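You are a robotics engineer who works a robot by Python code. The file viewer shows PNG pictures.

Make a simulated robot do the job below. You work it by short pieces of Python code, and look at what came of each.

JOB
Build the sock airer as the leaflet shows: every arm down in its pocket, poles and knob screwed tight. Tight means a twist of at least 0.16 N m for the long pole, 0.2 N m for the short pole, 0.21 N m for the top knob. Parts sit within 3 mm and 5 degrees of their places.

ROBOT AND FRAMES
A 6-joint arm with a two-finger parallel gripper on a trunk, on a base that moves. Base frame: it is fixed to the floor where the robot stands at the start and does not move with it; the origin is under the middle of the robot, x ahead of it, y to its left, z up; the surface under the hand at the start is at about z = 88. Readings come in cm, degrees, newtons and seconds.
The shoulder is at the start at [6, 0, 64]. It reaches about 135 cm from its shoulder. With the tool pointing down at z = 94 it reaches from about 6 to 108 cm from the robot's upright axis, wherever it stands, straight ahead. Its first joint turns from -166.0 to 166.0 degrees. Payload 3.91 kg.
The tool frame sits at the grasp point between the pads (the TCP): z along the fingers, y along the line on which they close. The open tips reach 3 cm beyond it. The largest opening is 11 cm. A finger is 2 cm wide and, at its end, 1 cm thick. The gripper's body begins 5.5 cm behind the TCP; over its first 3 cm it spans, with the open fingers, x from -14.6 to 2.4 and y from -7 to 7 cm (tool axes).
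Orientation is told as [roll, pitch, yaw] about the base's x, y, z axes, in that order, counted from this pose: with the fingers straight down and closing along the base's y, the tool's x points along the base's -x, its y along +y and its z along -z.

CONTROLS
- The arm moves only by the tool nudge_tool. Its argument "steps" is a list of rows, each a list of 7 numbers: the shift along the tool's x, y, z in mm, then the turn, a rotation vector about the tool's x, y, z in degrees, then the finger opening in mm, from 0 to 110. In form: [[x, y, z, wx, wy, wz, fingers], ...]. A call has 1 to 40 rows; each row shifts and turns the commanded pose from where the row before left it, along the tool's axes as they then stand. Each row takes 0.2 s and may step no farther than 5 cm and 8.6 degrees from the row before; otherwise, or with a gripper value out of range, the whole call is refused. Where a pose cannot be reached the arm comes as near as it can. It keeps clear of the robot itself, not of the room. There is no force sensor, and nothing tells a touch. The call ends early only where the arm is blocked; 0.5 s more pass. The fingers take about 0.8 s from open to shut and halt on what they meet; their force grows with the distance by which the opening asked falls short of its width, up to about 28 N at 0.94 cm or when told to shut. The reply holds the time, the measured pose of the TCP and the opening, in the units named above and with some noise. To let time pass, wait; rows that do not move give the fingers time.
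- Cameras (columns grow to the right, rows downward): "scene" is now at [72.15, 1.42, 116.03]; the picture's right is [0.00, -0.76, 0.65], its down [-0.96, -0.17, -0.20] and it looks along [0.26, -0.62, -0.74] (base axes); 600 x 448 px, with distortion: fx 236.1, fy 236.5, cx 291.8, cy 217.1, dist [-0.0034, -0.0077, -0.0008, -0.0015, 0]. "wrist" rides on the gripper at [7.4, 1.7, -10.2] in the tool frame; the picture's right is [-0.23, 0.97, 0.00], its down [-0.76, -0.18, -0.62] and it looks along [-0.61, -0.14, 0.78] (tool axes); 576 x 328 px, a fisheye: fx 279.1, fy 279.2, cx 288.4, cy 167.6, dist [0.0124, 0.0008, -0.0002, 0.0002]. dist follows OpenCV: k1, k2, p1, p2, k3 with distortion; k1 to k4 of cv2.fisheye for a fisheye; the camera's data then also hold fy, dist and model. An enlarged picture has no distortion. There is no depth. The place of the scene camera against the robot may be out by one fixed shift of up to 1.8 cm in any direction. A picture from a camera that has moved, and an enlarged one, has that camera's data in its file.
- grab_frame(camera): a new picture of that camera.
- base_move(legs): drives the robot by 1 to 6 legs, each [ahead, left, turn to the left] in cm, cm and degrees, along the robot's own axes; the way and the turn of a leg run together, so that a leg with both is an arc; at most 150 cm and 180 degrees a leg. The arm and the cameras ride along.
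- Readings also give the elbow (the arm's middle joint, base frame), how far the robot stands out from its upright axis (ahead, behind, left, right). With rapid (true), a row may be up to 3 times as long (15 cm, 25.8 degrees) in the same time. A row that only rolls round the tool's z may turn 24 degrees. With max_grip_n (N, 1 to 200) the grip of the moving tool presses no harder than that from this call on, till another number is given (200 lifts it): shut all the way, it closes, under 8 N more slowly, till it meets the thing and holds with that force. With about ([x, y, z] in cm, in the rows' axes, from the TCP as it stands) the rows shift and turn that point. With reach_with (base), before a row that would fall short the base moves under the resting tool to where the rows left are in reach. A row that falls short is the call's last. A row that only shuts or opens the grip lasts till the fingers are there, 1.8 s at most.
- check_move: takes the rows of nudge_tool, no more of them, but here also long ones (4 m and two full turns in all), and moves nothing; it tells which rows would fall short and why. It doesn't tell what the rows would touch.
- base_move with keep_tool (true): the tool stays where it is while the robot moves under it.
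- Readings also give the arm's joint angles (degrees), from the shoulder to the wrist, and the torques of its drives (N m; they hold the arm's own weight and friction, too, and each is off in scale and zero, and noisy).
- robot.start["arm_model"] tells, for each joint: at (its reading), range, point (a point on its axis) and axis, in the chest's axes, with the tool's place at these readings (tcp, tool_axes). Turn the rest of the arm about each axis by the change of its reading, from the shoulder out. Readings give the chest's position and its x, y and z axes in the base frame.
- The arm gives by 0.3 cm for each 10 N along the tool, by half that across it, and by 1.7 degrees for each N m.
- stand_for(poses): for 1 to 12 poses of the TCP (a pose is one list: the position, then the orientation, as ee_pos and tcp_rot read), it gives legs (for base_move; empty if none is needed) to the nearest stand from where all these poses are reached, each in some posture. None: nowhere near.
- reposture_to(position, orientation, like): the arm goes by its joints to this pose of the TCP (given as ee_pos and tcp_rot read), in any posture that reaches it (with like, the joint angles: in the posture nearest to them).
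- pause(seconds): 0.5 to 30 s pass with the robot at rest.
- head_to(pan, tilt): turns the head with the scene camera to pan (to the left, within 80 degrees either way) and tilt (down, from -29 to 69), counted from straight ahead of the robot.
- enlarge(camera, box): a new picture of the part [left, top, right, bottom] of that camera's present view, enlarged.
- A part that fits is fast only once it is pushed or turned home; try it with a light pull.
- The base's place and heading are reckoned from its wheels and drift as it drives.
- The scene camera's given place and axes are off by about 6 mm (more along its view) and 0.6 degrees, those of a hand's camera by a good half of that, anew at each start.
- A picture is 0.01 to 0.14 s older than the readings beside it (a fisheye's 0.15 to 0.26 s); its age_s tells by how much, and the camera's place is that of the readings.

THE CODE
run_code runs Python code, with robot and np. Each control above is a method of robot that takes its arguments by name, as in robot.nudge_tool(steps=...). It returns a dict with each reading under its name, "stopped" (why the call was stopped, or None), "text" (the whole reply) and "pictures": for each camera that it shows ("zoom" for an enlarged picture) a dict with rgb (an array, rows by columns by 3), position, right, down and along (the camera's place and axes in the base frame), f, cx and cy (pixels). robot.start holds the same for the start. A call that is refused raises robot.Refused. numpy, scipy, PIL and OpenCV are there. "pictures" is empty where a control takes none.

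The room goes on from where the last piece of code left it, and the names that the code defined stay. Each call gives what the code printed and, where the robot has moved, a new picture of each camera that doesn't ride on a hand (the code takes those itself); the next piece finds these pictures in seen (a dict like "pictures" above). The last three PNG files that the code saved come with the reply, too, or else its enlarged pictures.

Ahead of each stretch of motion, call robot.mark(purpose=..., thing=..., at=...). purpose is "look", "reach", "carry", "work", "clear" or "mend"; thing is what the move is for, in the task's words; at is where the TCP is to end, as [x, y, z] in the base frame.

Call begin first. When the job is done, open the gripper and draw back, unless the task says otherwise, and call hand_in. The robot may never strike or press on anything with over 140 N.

Request:
begin()

```text
The code runs in /workdir/runs/start0.
t: 0.0
ee_pos: [58.28, 8.06, 110.91]
tcp_rot: [0.1, 0.0, -0.1]
finger_gap: 11.0
joint angles: [-8.8, -6.2, 0.0, 92.4, 0.0, 93.7, 8.8]
joint torques: [0.58, -18.78, -0.1, -20.54, -0.11, -0.32, 0.16]
elbow: [4.34, -0.18, 123.46]
robot x, y, heading: [-0.11, 0.14, -0.2]
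stands out: [73.0, 30.5, 30.5, 30.5]
chest position: [6.14, 0.05, 63.91]
chest axes: [[1.0, 0.0, -0.0025], [0.0, 1.0, -0.0002], [0.0025, 0.0002, 1.0]]
head pan, tilt: [-40.2, -15.3]
at 0 s; pictures: scene
```

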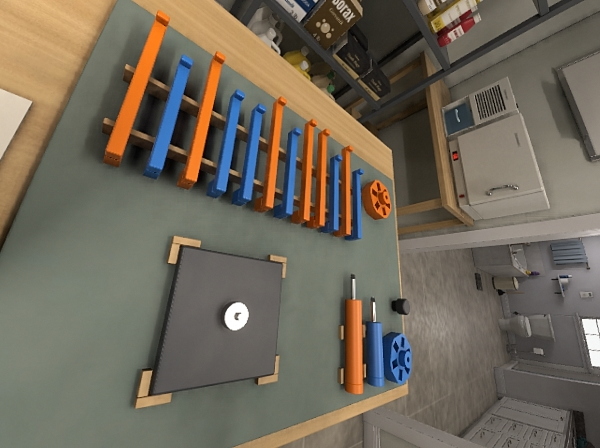

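```python
import pprint
s=robot.start
for k,v in s.items():
    if k=='pictures':
        for c,p in v.items():
            print(c,{a:(b if a!='rgb' else b.shape) for a,b in p.items()})
    else: print(k,':',v)
print([m for m in dir(robot) if not m.startswith('_')])
from PIL import Image
r=robot.grab_frame(camera='wrist')
print(r['text'])
p=r['pictures']['wrist']
print({a:(b if a!='rgb' else b.shape) for a,b in p.items()})
Image.fromarray(p['rgb']).resize((1152,656),Image.LANCZOS).save('w0.png')
Image.fromarray(s['pictures']['scene']['rgb']).resize((1200,896),Image.LANCZOS).save('s0.png')
```

```text
stopped : None
text : t: 0.0
ee_pos: [58.28, 8.06, 110.91]
tcp_rot: [0.1, 0.0, -0.1]
finger_gap: 11.0
joint angles: [-8.8, -6.2, 0.0, 92.4, 0.0, 93.7, 8.8]
joint torques: [0.58, -18.78, -0.1, -20.54, -0.11, -0.32, 0.16]
elbow: [4.34, -0.18, 123.46]
robot x, y, heading: [-0.11, 0.14, -0.2]
stands out: [73.0, 30.5, 30.5, 30.5]
chest position: [6.14, 0.05, 63.91]
chest axes: [[1.0, 0.0, -0.0025], [0.0, 1.0, -0.0002], [0.0025, 0.0002, 1.0]]
head pan, tilt: [-40.2, -15.3]
t : 0.0
ee_pos : [58.28, 8.06, 110.91]
tcp_rot : [0.1, 0.0, -0.1]
finger_gap : 11.0
joint angles : [-8.8, -6.2, 0.0, 92.4, 0.0, 93.7, 8.8]
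joint torques : [0.58, -18.78, -0.1, -20.54, -0.11, -0.32, 0.16]
elbow : [4.34, -0.18, 123.46]
robot x, y, heading : [-0.11, 0.14, -0.2]
stands out : [73.0, 30.5, 30.5, 30.5]
chest position : [6.14, 0.05, 63.91]
chest axes : [[1.0, 0.0, -0.0025], [0.0, 1.0, -0.0002], [0.0025, 0.0002, 1.0]]
head pan, tilt : [-40.2, -15.3]
scene {'position': array([ 72.15,   1.42, 116.03]), 'right': array([ 6.000e-04, -7.641e-01,  6.451e-01]), 'down': array([-0.9645, -0.1707, -0.2013]), 'along': array([ 0.2639, -0.6221, -0.7371]), 'f': 236.1, 'cx': 291.8, 'cy': 217.1, 'fy': 236.5, 'dist': array([-0.0034, -0.0077, -0.0008, -0.0015,  0.    ]), 'model': 'radial', 'age_s': 0.035, 'rgb': (448, 600, 3)}
wrist {'position': array([ 50.82,   9.84, 121.08]), 'right': array([2.265e-01, 9.740e-01, 1.000e-04]), 'down': array([ 0.7626, -0.1774,  0.6221]), 'along': array([ 0.606 , -0.1408, -0.7829]), 'f': 279.1, 'cx': 288.4, 'cy': 167.6, 'fy': 279.2, 'dist': array([ 0.0124,  0.0008, -0.0002,  0.0002]), 'model': 'fisheye', 'age_s': 0.181, 'rgb': (328, 576, 3)}
arm_model : {'at': [-8.81, -6.16, 0.0, 92.42, -0.01, 93.66, 8.81], 'range': [[-164.0, 164.0], [-84.0, 118.0], [0.0, 0.0], [2.0, 147.0], [-164.0, 164.0], [-115.0, 115.0], [-172.0, 172.0]], 'point': [[-0.12, -0.01, -14.93], [-0.16, -0.01, 0.07], [-2.09, -0.31, 17.74], [-2.05, -0.3, 59.5], [14.91, 2.33, 65.3], [51.59, 8.02, 67.82], [51.62, 8.02, 60.82]], 'axis': [[0.0025, 0.0002, -1.0], [-0.1532, 0.9882, -0.0001], [0.0, 0.0, 0.0], [-0.1532, 0.9882, -0.0001], [0.9859, 0.1528, 0.0678], [-0.1532, 0.9882, -0.0003], [0.004, 0.0003, -1.0]], 'slides': [False, False, False, False, False, False, False], 'tcp': [51.68, 8.02, 47.32], 'tool_axes': [[-1.0, 0.0, -0.004], [0.0, 1.0, 0.0003], [0.004, 0.0003, -1.0]]}
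['Refused', 'start']
taken
{'position': array([ 50.82,   9.84, 121.08]), 'right': array([2.265e-01, 9.740e-01, 1.000e-04]), 'down': array([ 0.7626, -0.1774,  0.6221]), 'along': array([ 0.606 , -0.1408, -0.7829]), 'f': 279.1, 'cx': 288.4, 'cy': 167.6, 'fy': 279.2, 'dist': array([ 0.0124,  0.0008, -0.0002,  0.0002]), 'model': 'fisheye', 'age_s': 0.181, 'rgb': (328, 576, 3)}
at 0 s; pictures: w0.png, s0.png
```

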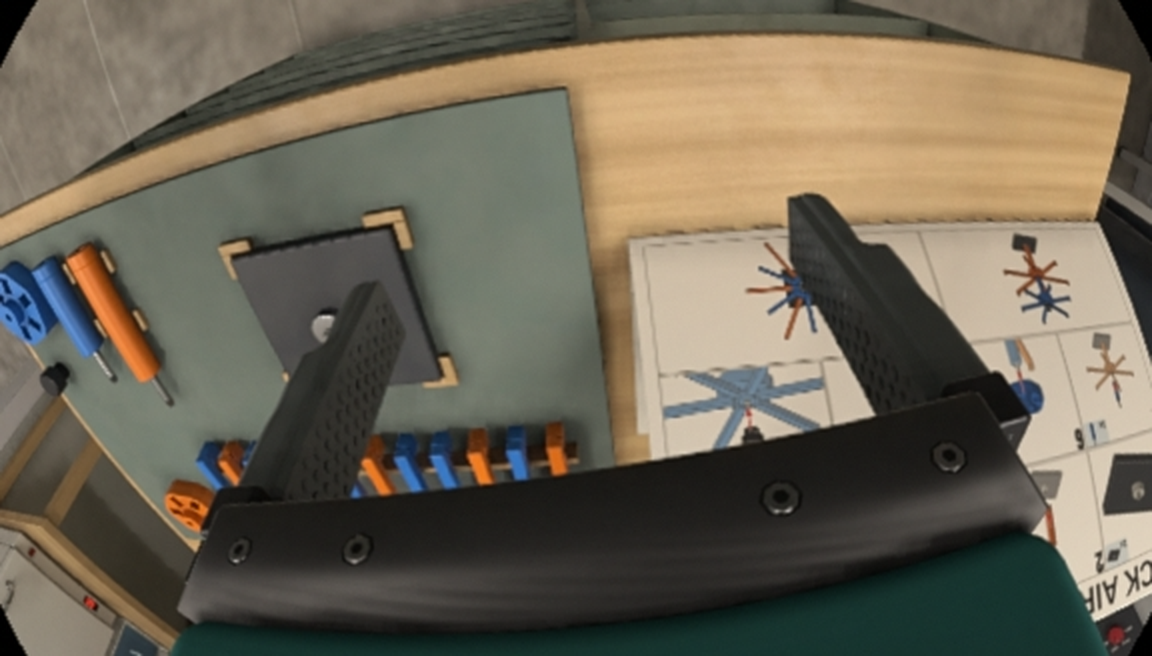

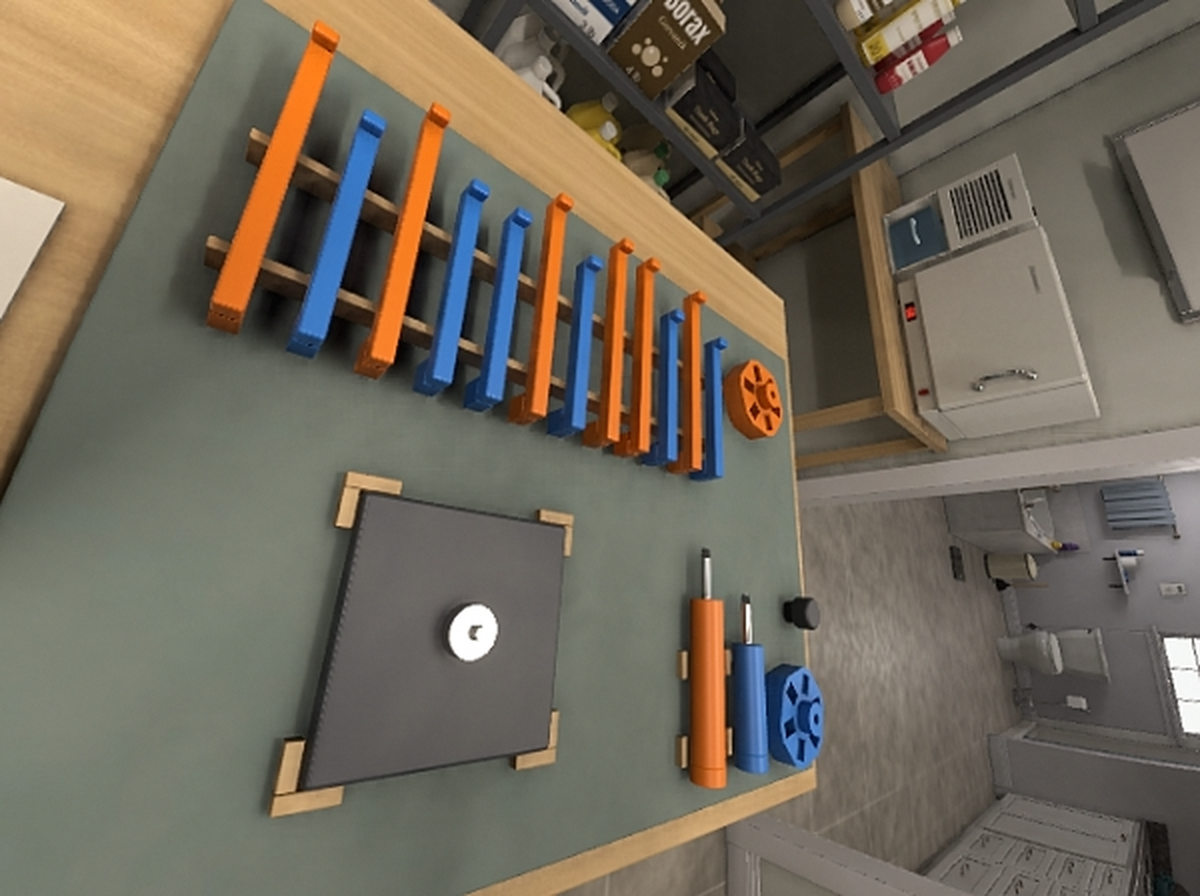

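```python
import cv2, pickle, os
LOG={}
def Z(box,name,cam='scene',scale=None):
    r=robot.enlarge(camera=cam,box=box)
    p=r['pictures']['zoom']
    LOG[name]=p
    im=Image.fromarray(p['rgb'])
    if scale: im=im.resize((int(im.width*scale),int(im.height*scale)),Image.LANCZOS)
    im.save(name+'.png')
    print(name,{a:(b if a!='rgb' else b.shape) for a,b in p.items()})
    return p
LOG['s0']=s['pictures']['scene']; LOG['w0']=p
Z([320,260,430,410],'z_poles'); Z([90,0,260,210],'z_arms1'); Z([240,90,400,250],'z_arms2')
```

```text
z_poles {'position': array([ 72.15,   1.42, 116.03]), 'right': array([ 6.000e-04, -7.641e-01,  6.451e-01]), 'down': array([-0.9645, -0.1707, -0.2013]), 'along': array([ 0.2639, -0.6221, -0.7371]), 'f': 690.4, 'cx': 53.0, 'cy': -125.6, 'age_s': 0.035, 'rgb': (447, 600, 3)}
z_arms1 {'position': array([ 72.15,   1.42, 116.03]), 'right': array([ 6.000e-04, -7.641e-01,  6.451e-01]), 'down': array([-0.9645, -0.1707, -0.2013]), 'along': array([ 0.2639, -0.6221, -0.7371]), 'f': 492.1, 'cx': 547.3, 'cy': 461.1, 'age_s': 0.035, 'rgb': (447, 600, 3)}
z_arms2 {'position': array([ 72.15,   1.42, 116.03]), 'right': array([ 6.000e-04, -7.641e-01,  6.451e-01]), 'down': array([-0.9645, -0.1707, -0.2013]), 'along': array([ 0.2639, -0.6221, -0.7371]), 'f': 658.2, 'cx': 220.4, 'cy': 354.8, 'age_s': 0.035, 'rgb': (447, 600, 3)}
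at 0 s; pictures: z_poles.png, z_arms1.png, z_arms2.png
```

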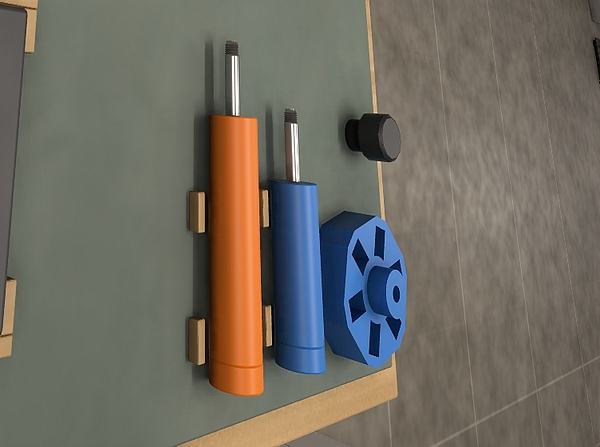

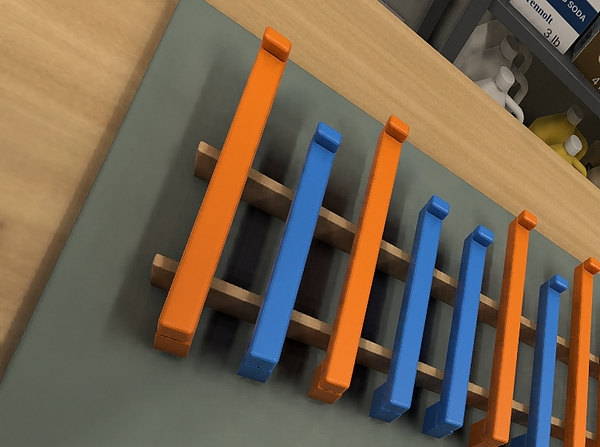

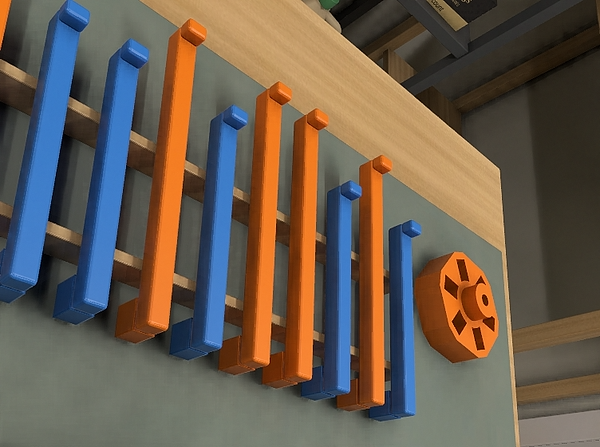

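```python
robot.mark(purpose='look',thing='leaflet',at=[58.3,8.1,110.9])
r=robot.head_to(pan=40,tilt=0)
print(r['text'])
p=r['pictures']['scene']; LOG['s1']=p
print({a:(b if a!='rgb' else b.shape) for a,b in p.items()})
```

```text
t: 1.9
ee_pos: [58.3, 8.07, 110.92]
tcp_rot: [0.1, 0.0, -0.1]
finger_gap: 11.0
joint angles: [-8.8, -6.1, 0.0, 92.4, 0.0, 93.7, 8.8]
joint torques: [0.88, -18.83, 0.19, -21.12, -0.09, -0.37, 0.16]
elbow: [4.34, -0.18, 123.46]
robot x, y, heading: [-0.11, 0.14, -0.2]
stands out: [70.9, 30.5, 30.5, 30.5]
chest position: [6.14, 0.06, 63.91]
chest axes: [[1.0, 0.0, -0.0025], [0.0, 1.0, -0.0002], [0.0025, 0.0002, 1.0]]
head pan, tilt: [40.0, 0.0]
Traceback (most recent call last):
  File "code3", line 5, in <module>
    p=r['pictures']['scene']; LOG['s1']=p
      ~~~~~~~~~~~~~^^^^^^^^^
KeyError: 'scene'
at 2 s; pictures: scene
```

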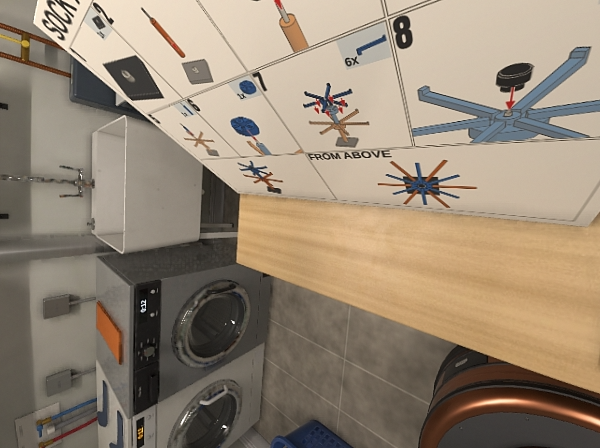

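```python
p=seen['scene']; LOG['s1']=p
print({a:(b if a!='rgb' else b.shape) for a,b in p.items()})
Z([290,140,600,230],'z_above'); Z([230,140,330,200],'z_final')
r=robot.head_to(pan=45,tilt=-29)
r=robot.grab_frame(camera='scene'); p=r['pictures']['scene']; LOG['s2']=p
print({a:(b if a!='rgb' else b.shape) for a,b in p.items()})
```

```text
{'position': array([ 69.23,  15.4 , 115.18]), 'right': array([-0.0012, -0.7662, -0.6426]), 'down': array([-1.0e+00, -5.0e-04,  2.4e-03]), 'along': array([-0.0022,  0.6426, -0.7662]), 'f': 236.1, 'cx': 291.8, 'cy': 217.1, 'fy': 236.5, 'dist': array([-0.0034, -0.0077, -0.0008, -0.0015,  0.    ]), 'model': 'radial', 'age_s': 0.039, 'rgb': (448, 600, 3)}
z_above {'position': array([ 69.23,  15.4 , 115.18]), 'right': array([-0.0012, -0.7662, -0.6426]), 'down': array([-1.0e+00, -5.0e-04,  2.4e-03]), 'along': array([-0.0022,  0.6426, -0.7662]), 'f': 437.8, 'cx': 3.2, 'cy': 284.5, 'age_s': 0.039, 'rgb': (447, 600, 3)}
z_final {'position': array([ 69.23,  15.4 , 115.18]), 'right': array([-0.0012, -0.7662, -0.6426]), 'down': array([-1.0e+00, -5.0e-04,  2.4e-03]), 'along': array([-0.0022,  0.6426, -0.7662]), 'f': 1417.2, 'cx': 370.4, 'cy': 505.6, 'age_s': 0.039, 'rgb': (447, 600, 3)}
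{'position': array([ 74.41,  14.29, 117.68]), 'right': array([-0.0014, -0.7072, -0.707 ]), 'down': array([-0.8775,  0.3399, -0.3384]), 'along': array([ 0.4796,  0.6199, -0.621 ]), 'f': 236.1, 'cx': 291.8, 'cy': 217.1, 'fy': 236.5, 'dist': array([-0.0034, -0.0077, -0.0008, -0.0015,  0.    ]), 'model': 'radial', 'age_s': 0.041, 'rgb': (448, 600, 3)}
at 3 s; pictures: scene, z_above.png, z_final.png
```

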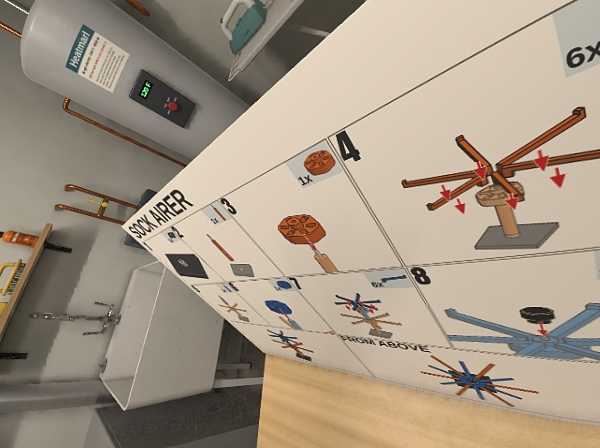

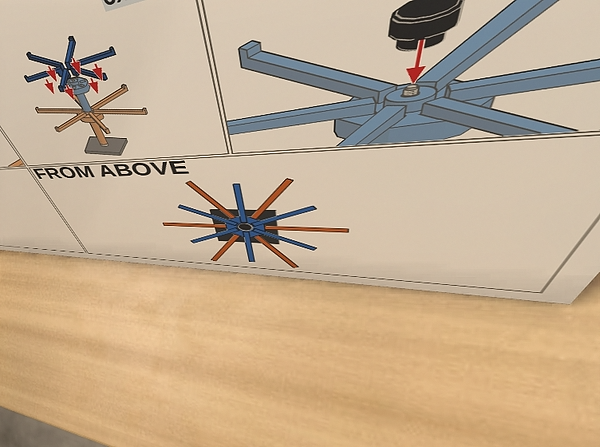

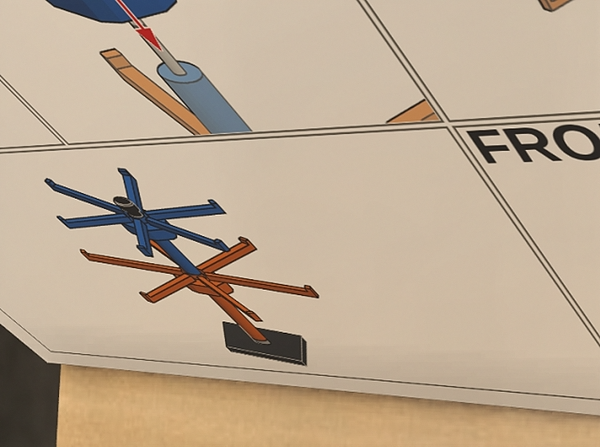

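```python
def ray(p,u,v):
    u=np.atleast_1d(np.array(u,float)); v=np.atleast_1d(np.array(v,float))
    K=np.array([[p['f'],0,p['cx']],[0,p.get('fy',p['f']),p['cy']],[0,0,1.]])
    pts=np.stack([u,v],-1).reshape(-1,1,2)
    if p.get('model')=='fisheye':
        n=cv2.fisheye.undistortPoints(pts,K,np.array(p['dist'],float)).reshape(-1,2)
    elif 'dist' in p:
        n=cv2.undistortPoints(pts,K,np.array(p['dist'],float)).reshape(-1,2)
    else:
        n=(pts.reshape(-1,2)-[p['cx'],p['cy']])/p['f']
    d=n[:,:1]*p['right']+n[:,1:]*p['down']+p['along']
    d/=np.linalg.norm(d,axis=1,keepdims=True)
    return d
def proj(p,X):
    X=np.asarray(X,float); sh=X.shape[:-1]
    D=X.reshape(-1,3)-p['position']
    x=D@p['right']; y=D@p['down']; z=D@p['along']
    fx=p['f']; fy=p.get('fy',fx)
    if p.get('model')=='fisheye':
        r=np.hypot(x,y)+1e-12; th=np.arctan2(r,z); k=p['dist']
        td=th*(1+k[0]*th**2+k[1]*th**4+k[2]*th**6+k[3]*th**8)
        a=x/r*td; b=y/r*td
    else:
        z=np.where(z<1e-3,1e-3,z)
        a=x/z; b=y/z
        if 'dist' in p:
            k1,k2,p1,p2,k3=p['dist']; r2=np.minimum(a*a+b*b,4); g=1+k1*r2+k2*r2**2+k3*r2**3
            a,b=a*g+2*p1*a*b+p2*(r2+2*a*a), b*g+p1*(r2+2*b*b)+2*p2*a*b
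    return np.stack([fx*a+p['cx'],fy*b+p['cy']],-1).reshape(sh+(2,))
def onz(p,u,v,z):
    d=ray(p,u,v); t=(z-p['position'][2])/d[:,2]
    X=p['position']+d*t[:,None]
    return X[0] if len(X)==1 else X
def tri(obs):
    A=np.zeros((3,3)); b=np.zeros(3)
    for p,u,v in obs:
        d=ray(p,u,v)[0]; M=np.eye(3)-np.outer(d,d); A+=M; b+=M@p['position']
    X=np.linalg.solve(A,b)
    return X,[np.round(proj(p,X)-[u,v],1) for p,u,v in obs]
def rect(p,o,ex,ey,w,h,s):
    # image of plane: pixel (i,j) -> o+ex*i/s+ey*j/s
    I,J=np.meshgrid(np.arange(int(w*s)),np.arange(int(h*s)))
    X=np.array(o)+I[...,None]/s*np.array(ex)+J[...,None]/s*np.array(ey)
    uv=proj(p,X).astype(np.float32)
    return cv2.remap(p['rgb'],uv[...,0],uv[...,1],cv2.INTER_CUBIC)
np.set_printoptions(precision=2,suppress=True,linewidth=150)
a=Z([115,180,275,300],'l1'); b=Z([190,260,350,380],'l2'); c=Z([240,130,430,290],'l3')
```

```text
l1 {'position': array([ 74.41,  14.29, 117.68]), 'right': array([-0.  , -0.71, -0.71]), 'down': array([-0.88,  0.34, -0.34]), 'along': array([ 0.48,  0.62, -0.62]), 'f': 877.0, 'cx': 660.4, 'cy': 137.4, 'age_s': 0.041, 'rgb': (447, 600, 3)}
l2 {'position': array([ 74.41,  14.29, 117.68]), 'right': array([-0.  , -0.71, -0.71]), 'down': array([-0.88,  0.34, -0.34]), 'along': array([ 0.48,  0.62, -0.62]), 'f': 873.0, 'cx': 380.1, 'cy': -158.4, 'age_s': 0.041, 'rgb': (447, 600, 3)}
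l3 {'position': array([ 74.41,  14.29, 117.68]), 'right': array([-0.  , -0.71, -0.71]), 'down': array([-0.88,  0.34, -0.34]), 'along': array([ 0.48,  0.62, -0.62]), 'f': 657.4, 'cx': 178.4, 'cy': 242.8, 'age_s': 0.041, 'rgb': (447, 600, 3)}
at 3 s; pictures: l1.png, l2.png, l3.png
```

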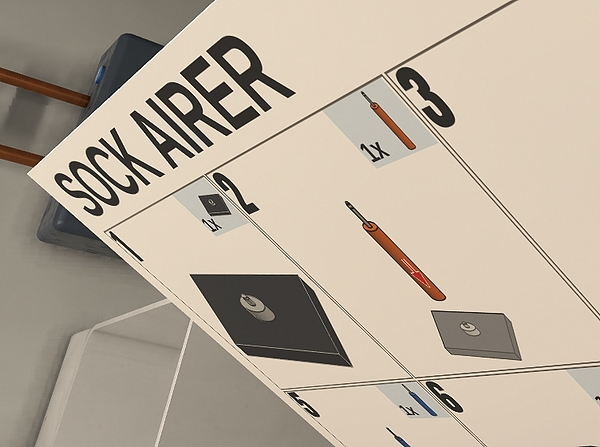

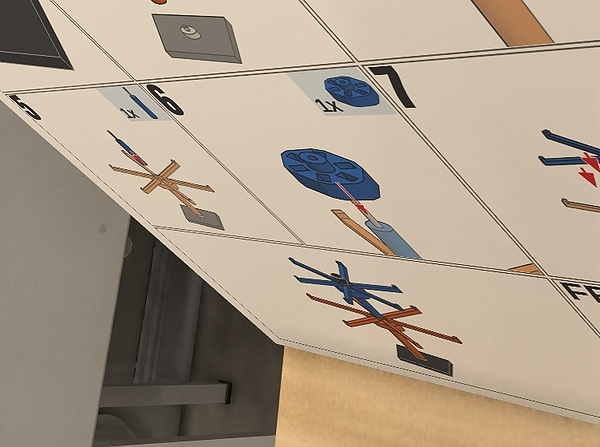

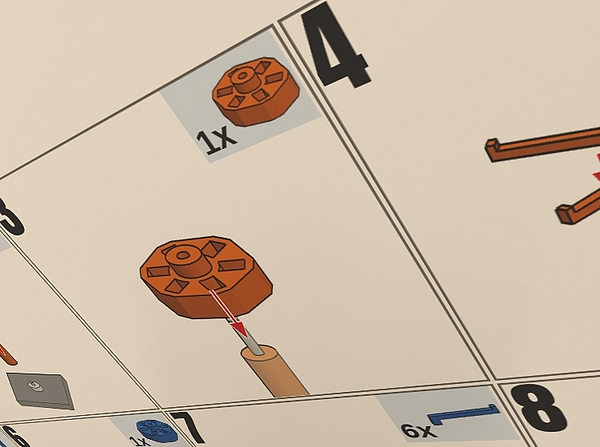

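```python
l1,l2,l3=LOG['l1'],LOG['l2'],LOG['l3']
def nrm(v): return v/np.linalg.norm(v)
TL=ray(l1,104,230)[0]; T34=ray(l3,277,22)[0]; M34=ray(l3,495,380)[0]; ML=ray(l2,3,92)[0]; BL=ray(l2,278,341)[0]
ex=nrm(np.cross(np.cross(TL,T34),np.cross(ML,M34))); ey=nrm(np.cross(np.cross(TL,BL),np.cross(T34,M34)))
if ex[1]>0: ex=-ex
if ey[2]>0: ey=-ey
print(ex,ey,ex@ey)
n=nrm(np.cross(ex,ey))
P0=l1['position']; Xb=P0+BL*((88.3-P0[2])/BL[2]); print(Xb)
Xtl=P0+TL*((Xb-P0)@n/(TL@n)); print(Xtl)
o=Xtl-ex*2-ey*6
A=rect(LOG['s2'],o,ex,ey,64,52,18); B=rect(LOG['s1'],o,ex,ey,64,52,18)
Image.fromarray(A).save('leafA.png'); Image.fromarray(B).save('leafB.png')
Z([420,340,540,415],'l4')
C=rect(LOG['l4'],o+ex*30+ey*30,ex,ey,30,20,35); Image.fromarray(C).save('leafC.png')
```

```text
[-0.12 -0.99 -0.  ] [-0.49  0.06 -0.87] 0.008051882749581213
[73.52 50.3  88.3 ]
[ 86.53  48.8  111.18]
l4 {'position': array([ 74.41,  14.29, 117.68]), 'right': array([-0.  , -0.71, -0.71]), 'down': array([-0.88,  0.34, -0.34]), 'along': array([ 0.48,  0.62, -0.62]), 'f': 1087.1, 'cx': -595.4, 'cy': -536.8, 'age_s': 0.041, 'rgb': (447, 600, 3)}
at 3 s; pictures: leafB.png, l4.png, leafC.png
```

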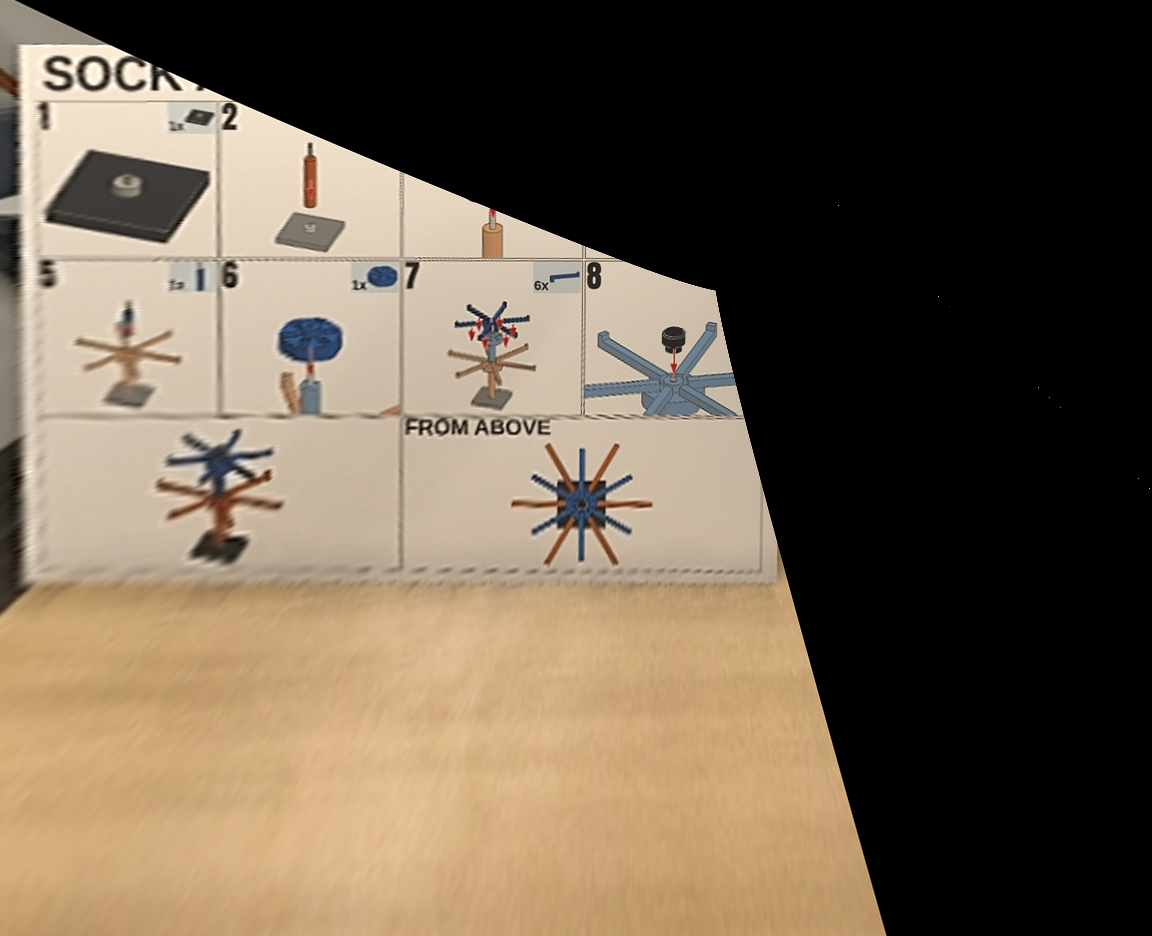

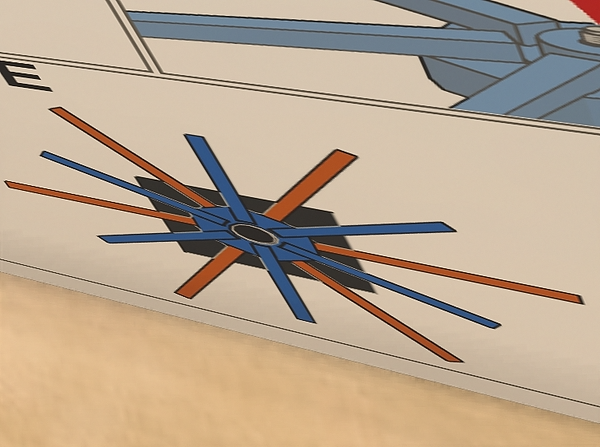

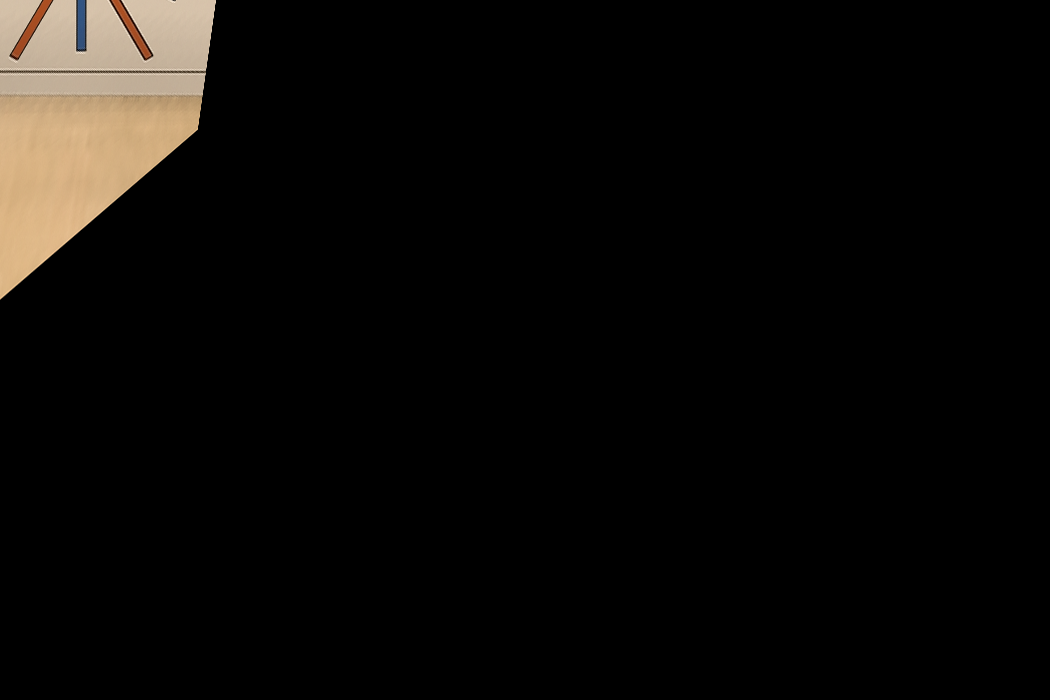

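```python
Z([380,60,600,260],'l5'); Z([400,260,600,370],'l6'); Z([310,260,430,345],'l7')
def comp(ps,o,ex,ey,w,h,s):
    out=None
    for p in ps:
        A=rect(p,o,ex,ey,w,h,s)
        I,J=np.meshgrid(np.arange(int(w*s)),np.arange(int(h*s)))
        X=np.array(o)+I[...,None]/s*np.array(ex)+J[...,None]/s*np.array(ey)
        uv=proj(p,X); H,W=p['rgb'].shape[:2]
        m=(uv[...,0]>2)&(uv[...,0]<W-3)&(uv[...,1]>2)&(uv[...,1]<H-3)
        if out is None: out=A
        else: out[m]=A[m]
    return out
C=comp([LOG[k] for k in ['s2','l5','l6','l3','l1','l2','l7','l4']],o,ex,ey,45,34,32)
Image.fromarray(C).save('leafC.png')
```

```text
l5 {'position': array([ 74.41,  14.29, 117.68]), 'right': array([-0.  , -0.71, -0.71]), 'down': array([-0.88,  0.34, -0.34]), 'along': array([ 0.48,  0.62, -0.62]), 'f': 501.1, 'cx': -141.4, 'cy': 351.4, 'age_s': 0.041, 'rgb': (447, 600, 3)}
l6 {'position': array([ 74.41,  14.29, 117.68]), 'right': array([-0.  , -0.71, -0.71]), 'down': array([-0.88,  0.34, -0.34]), 'along': array([ 0.48,  0.62, -0.62]), 'f': 645.4, 'cx': -296.9, 'cy': -57.6, 'age_s': 0.041, 'rgb': (447, 600, 3)}
l7 {'position': array([ 74.41,  14.29, 117.68]), 'right': array([-0.  , -0.71, -0.71]), 'down': array([-0.88,  0.34, -0.34]), 'along': array([ 0.48,  0.62, -0.62]), 'f': 1167.7, 'cx': -90.4, 'cy': -201.1, 'age_s': 0.041, 'rgb': (447, 600, 3)}
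at 3 s; pictures: l6.png, l7.png, leafC.png
```

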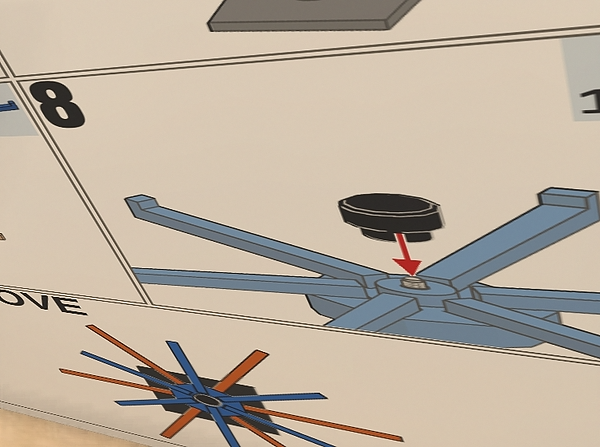

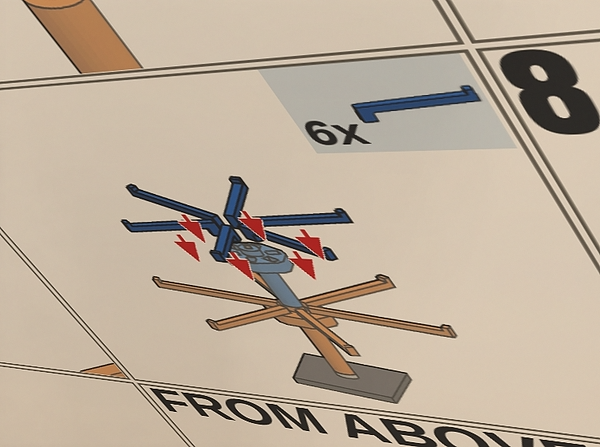

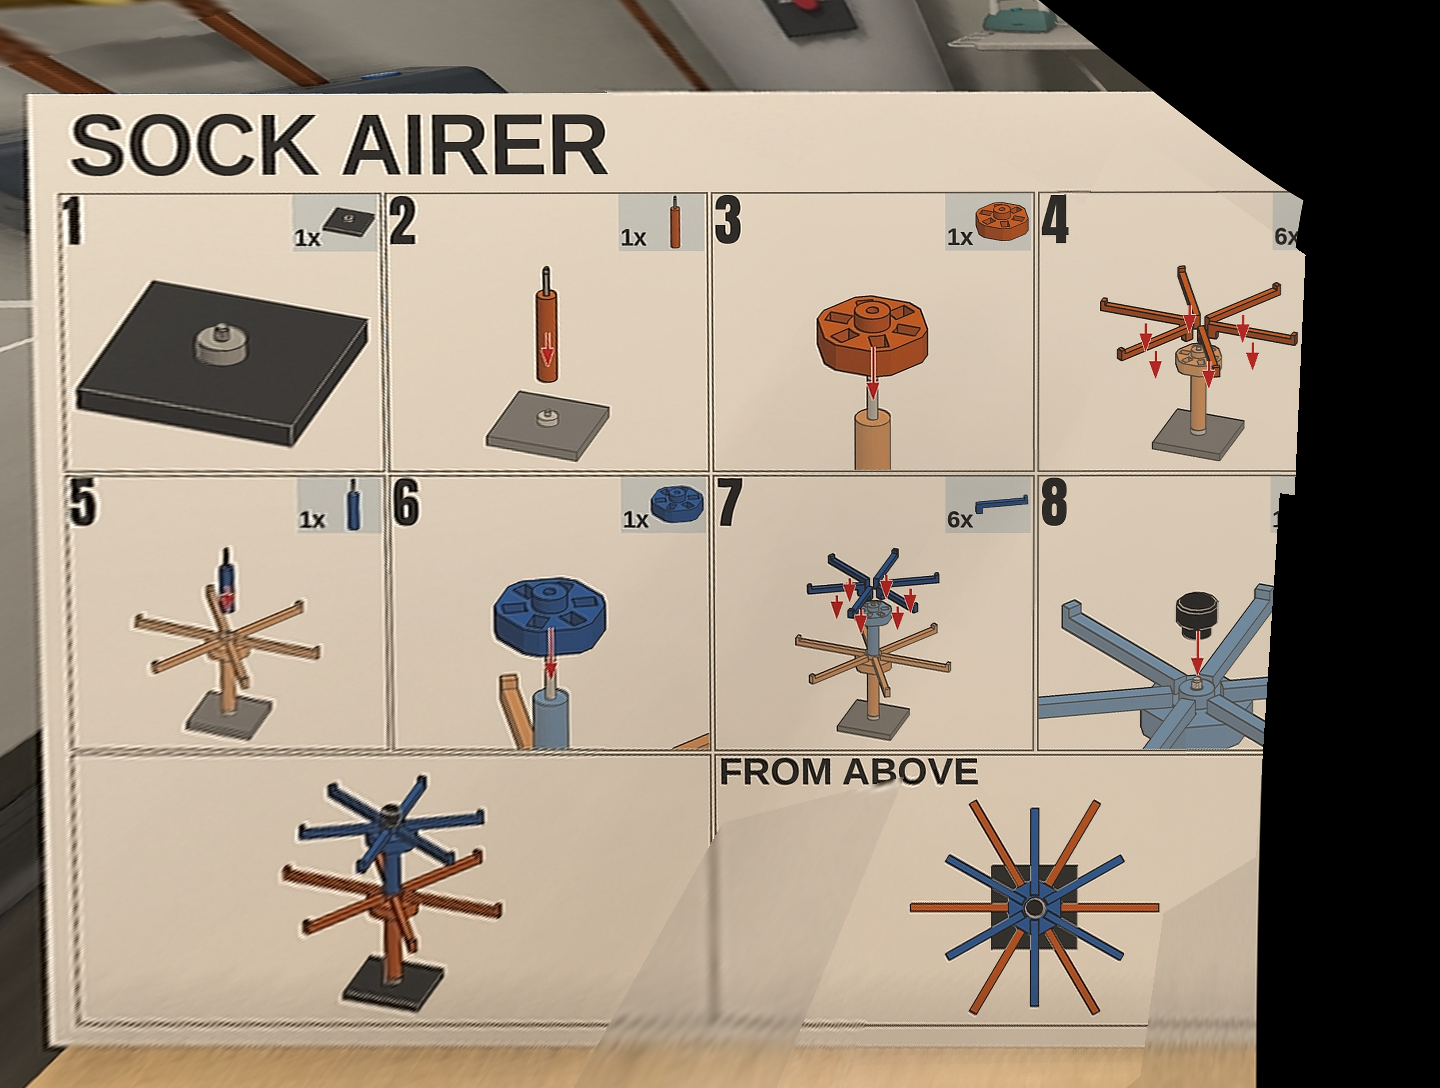

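```python
s0,w0=LOG['s0'],LOG['w0']
def half(u,v): return (u+0.5)/2-0.5,(v+0.5)/2-0.5
pairs={'stud':((478,632),(323,322)),'knob':((808,612),(50,380)),'orod':((706,549),(171,403)),'brod':((745,595),(114,380)),
'c1':((303,790),(392,226)),'c2':((548,748),(232,256)),'c3':((361,491),(440,380)),'br1':((270,815),(402,208)),'br2':((555,764),(219,244))}
for k,(a,b) in pairs.items():
    print(k,*tri([(s0,*half(*a)),(w0,*half(*b))]))
top=rect(s0,[110,15,88],[0,-1,0],[-1,0,0],100,75,11)
for x in range(40,111,10): cv2.line(top,(0,(110-x)*11),(1100,(110-x)*11),(255,255,255),1); cv2.putText(top,str(x),(2,(110-x)*11-2),0,0.5,(255,255,0),1)
for y in range(-80,11,10): cv2.line(top,((15-y)*11,0),((15-y)*11,825),(255,255,255),1); cv2.putText(top,str(y),((15-y)*11+2,15),0,0.5,(255,255,0),1)
Image.fromarray(top).save('top.png')
```

```text
stud [ 68.46 -12.37  91.39] [array([3.9, 1. ]), array([ 2.9, -0.8])]
knob [ 67.08 -52.46  90.63] [array([2.3, 0.1]), array([ 1.4, -1.4])]
orod [ 73.38 -34.82  90.57] [array([2.8, 0.2]), array([ 1.9, -1.4])]
brod [ 69.29 -40.66  90.51] [array([3. , 0.2]), array([ 1.9, -1.6])]
c1 [62.96 -4.48 91.23] [array([2.5, 0.5]), array([ 1.6, -0.2])]
c2 [ 61.71 -17.4   90.84] [array([1.8, 0.4]), array([ 1.4, -0.6])]
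c3 [75.32 -5.53 91.85] [array([5.8, 2.6]), array([4., 0.])]
br1 [62.16 -3.51 90.82] [array([3.4, 0.6]), array([ 2.1, -0.2])]
br2 [ 60.62 -18.19  90.53] [array([2. , 0.4]), array([ 1.5, -0.6])]
at 3 s; pictures: top.png
```

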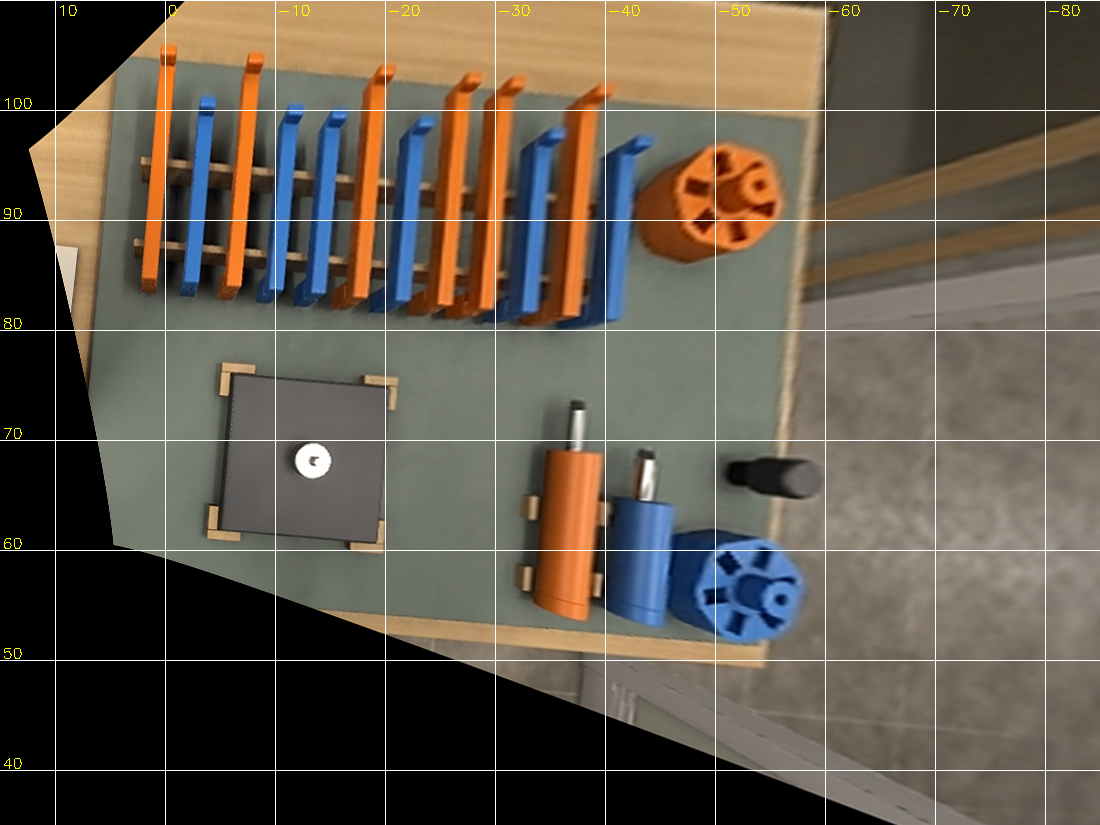

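```python
robot.mark(purpose='look',thing='parts and floor beside the bench',at=[58.3,8.1,110.9])
r=robot.head_to(pan=-55,tilt=20)
FR=[]
def snap(cam,name=None,save=True,scale=2):
    r=robot.grab_frame(camera=cam); p=dict(r['pictures'][cam]); p['cam']=cam; p['state']=dict(ST); p['name']=name or f'{cam[0]}f{len(FR)}'
    FR.append(p); LOG[p['name']]=p
    if save:
        im=Image.fromarray(p['rgb']); im.resize((int(im.width*scale),int(im.height*scale)),Image.LANCZOS).save(p['name']+'.png')
    return p
ST={k:v for k,v in r.items() if k not in('pictures','text')}
print(ST)
p=snap('scene','s3')
print(p['position'],p['along'],p['right'])
def topview(ps,z,x0,x1,y0,y1,s,step=10):
    top=comp(ps,[x1,y1,z],[0,-1,0],[-1,0,0],y1-y0,x1-x0,s); H,W=top.shape[:2]
    for x in np.arange(np.ceil(x0/step)*step,x1+1e-6,step): j=int(round((x1-x)*s)); cv2.line(top,(0,j),(W,j),(255,255,255),1); cv2.putText(top,'%g'%x,(2,j-2),0,0.5,(255,255,0),1)
    for y in np.arange(np.ceil(y0/step)*step,y1+1e-6,step): i=int(round((y1-y)*s)); cv2.line(top,(i,0),(i,H),(255,255,255),1); cv2.putText(top,'%g'%y,(i+2,15),0,0.5,(255,255,0),1)
    return top
Image.fromarray(topview([s0,p],0,-100,200,-260,40,3,20)).save('floor.png')
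```

```text
{'stopped': None, 't': 5.4, 'ee_pos': [58.3, 8.06, 110.92], 'tcp_rot': [0.1, 0.0, -0.1], 'finger_gap': 11.0, 'joint angles': [-8.8, -6.1, 0.0, 92.4, 0.0, 93.7, 8.8], 'joint torques': [0.37, -18.98, 0.06, -20.59, -0.08, -0.34, 0.14], 'elbow': [4.34, -0.18, 123.46], 'robot x, y, heading': [-0.11, 0.14, -0.2], 'stands out': [69.9, 30.5, 30.5, 30.5], 'chest position': [6.14, 0.05, 63.91], 'chest axes': [[1.0, 0.0, -0.0025], [0.0, 1.0, -0.0002], [0.0025, 0.0002, 1.0]], 'head pan, tilt': [-54.9, 20.0]}
[ 65.19  -1.38 117.28] [-0.34 -0.77 -0.54] [ 0.   -0.57  0.82]
at 5 s; pictures: scene, s3.png, floor.png
```

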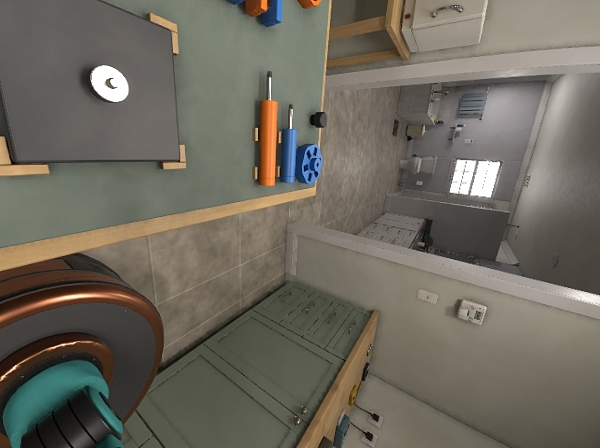

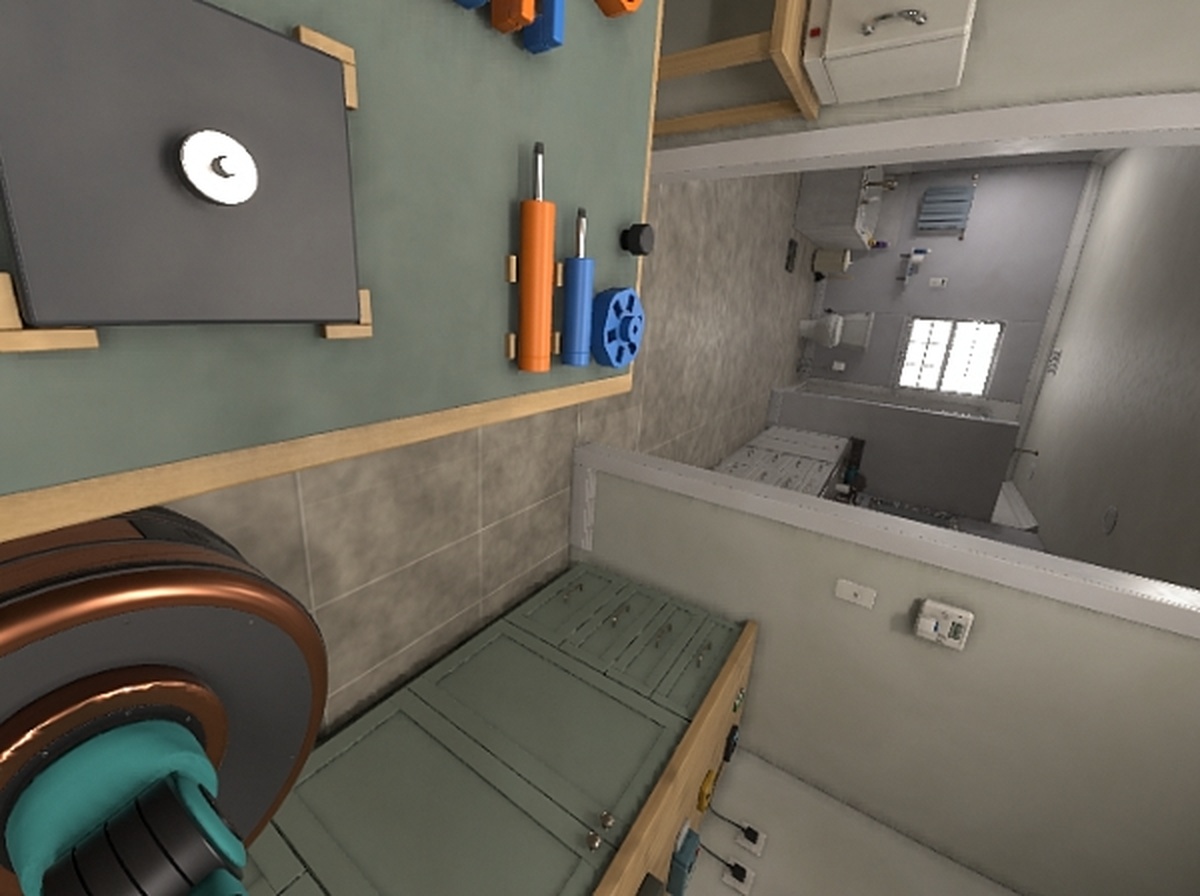

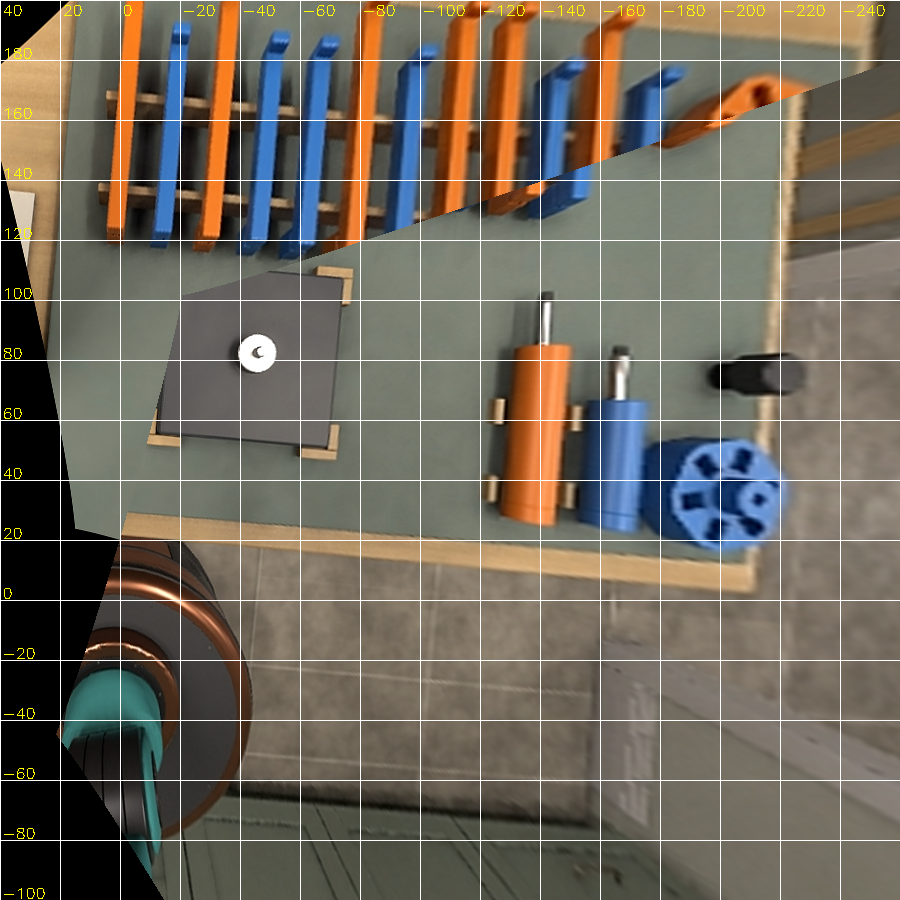

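```python
def ZZ(cam,box,name,save=True,scale=None):
    r=robot.enlarge(camera=cam,box=[int(round(b)) for b in box])
    p=dict(r['pictures']['zoom']); p['cam']=cam; p['state']=dict(ST); p['name']=name; p['zoom']=True
    LOG[name]=p; FR.append(p)
    if save:
        im=Image.fromarray(p['rgb'])
        if scale: im=im.resize((int(im.width*scale),int(im.height*scale)),Image.LANCZOS)
        im.save(name+'.png')
    return p
ZZ('scene',[60,45,160,120],'stud3',scale=2); ZZ('scene',[230,60,350,195],'poles3',scale=2); ZZ('scene',[0,240,200,448],'body3')
```

```text
at 5 s; pictures: stud3.png, poles3.png, body3.png
```

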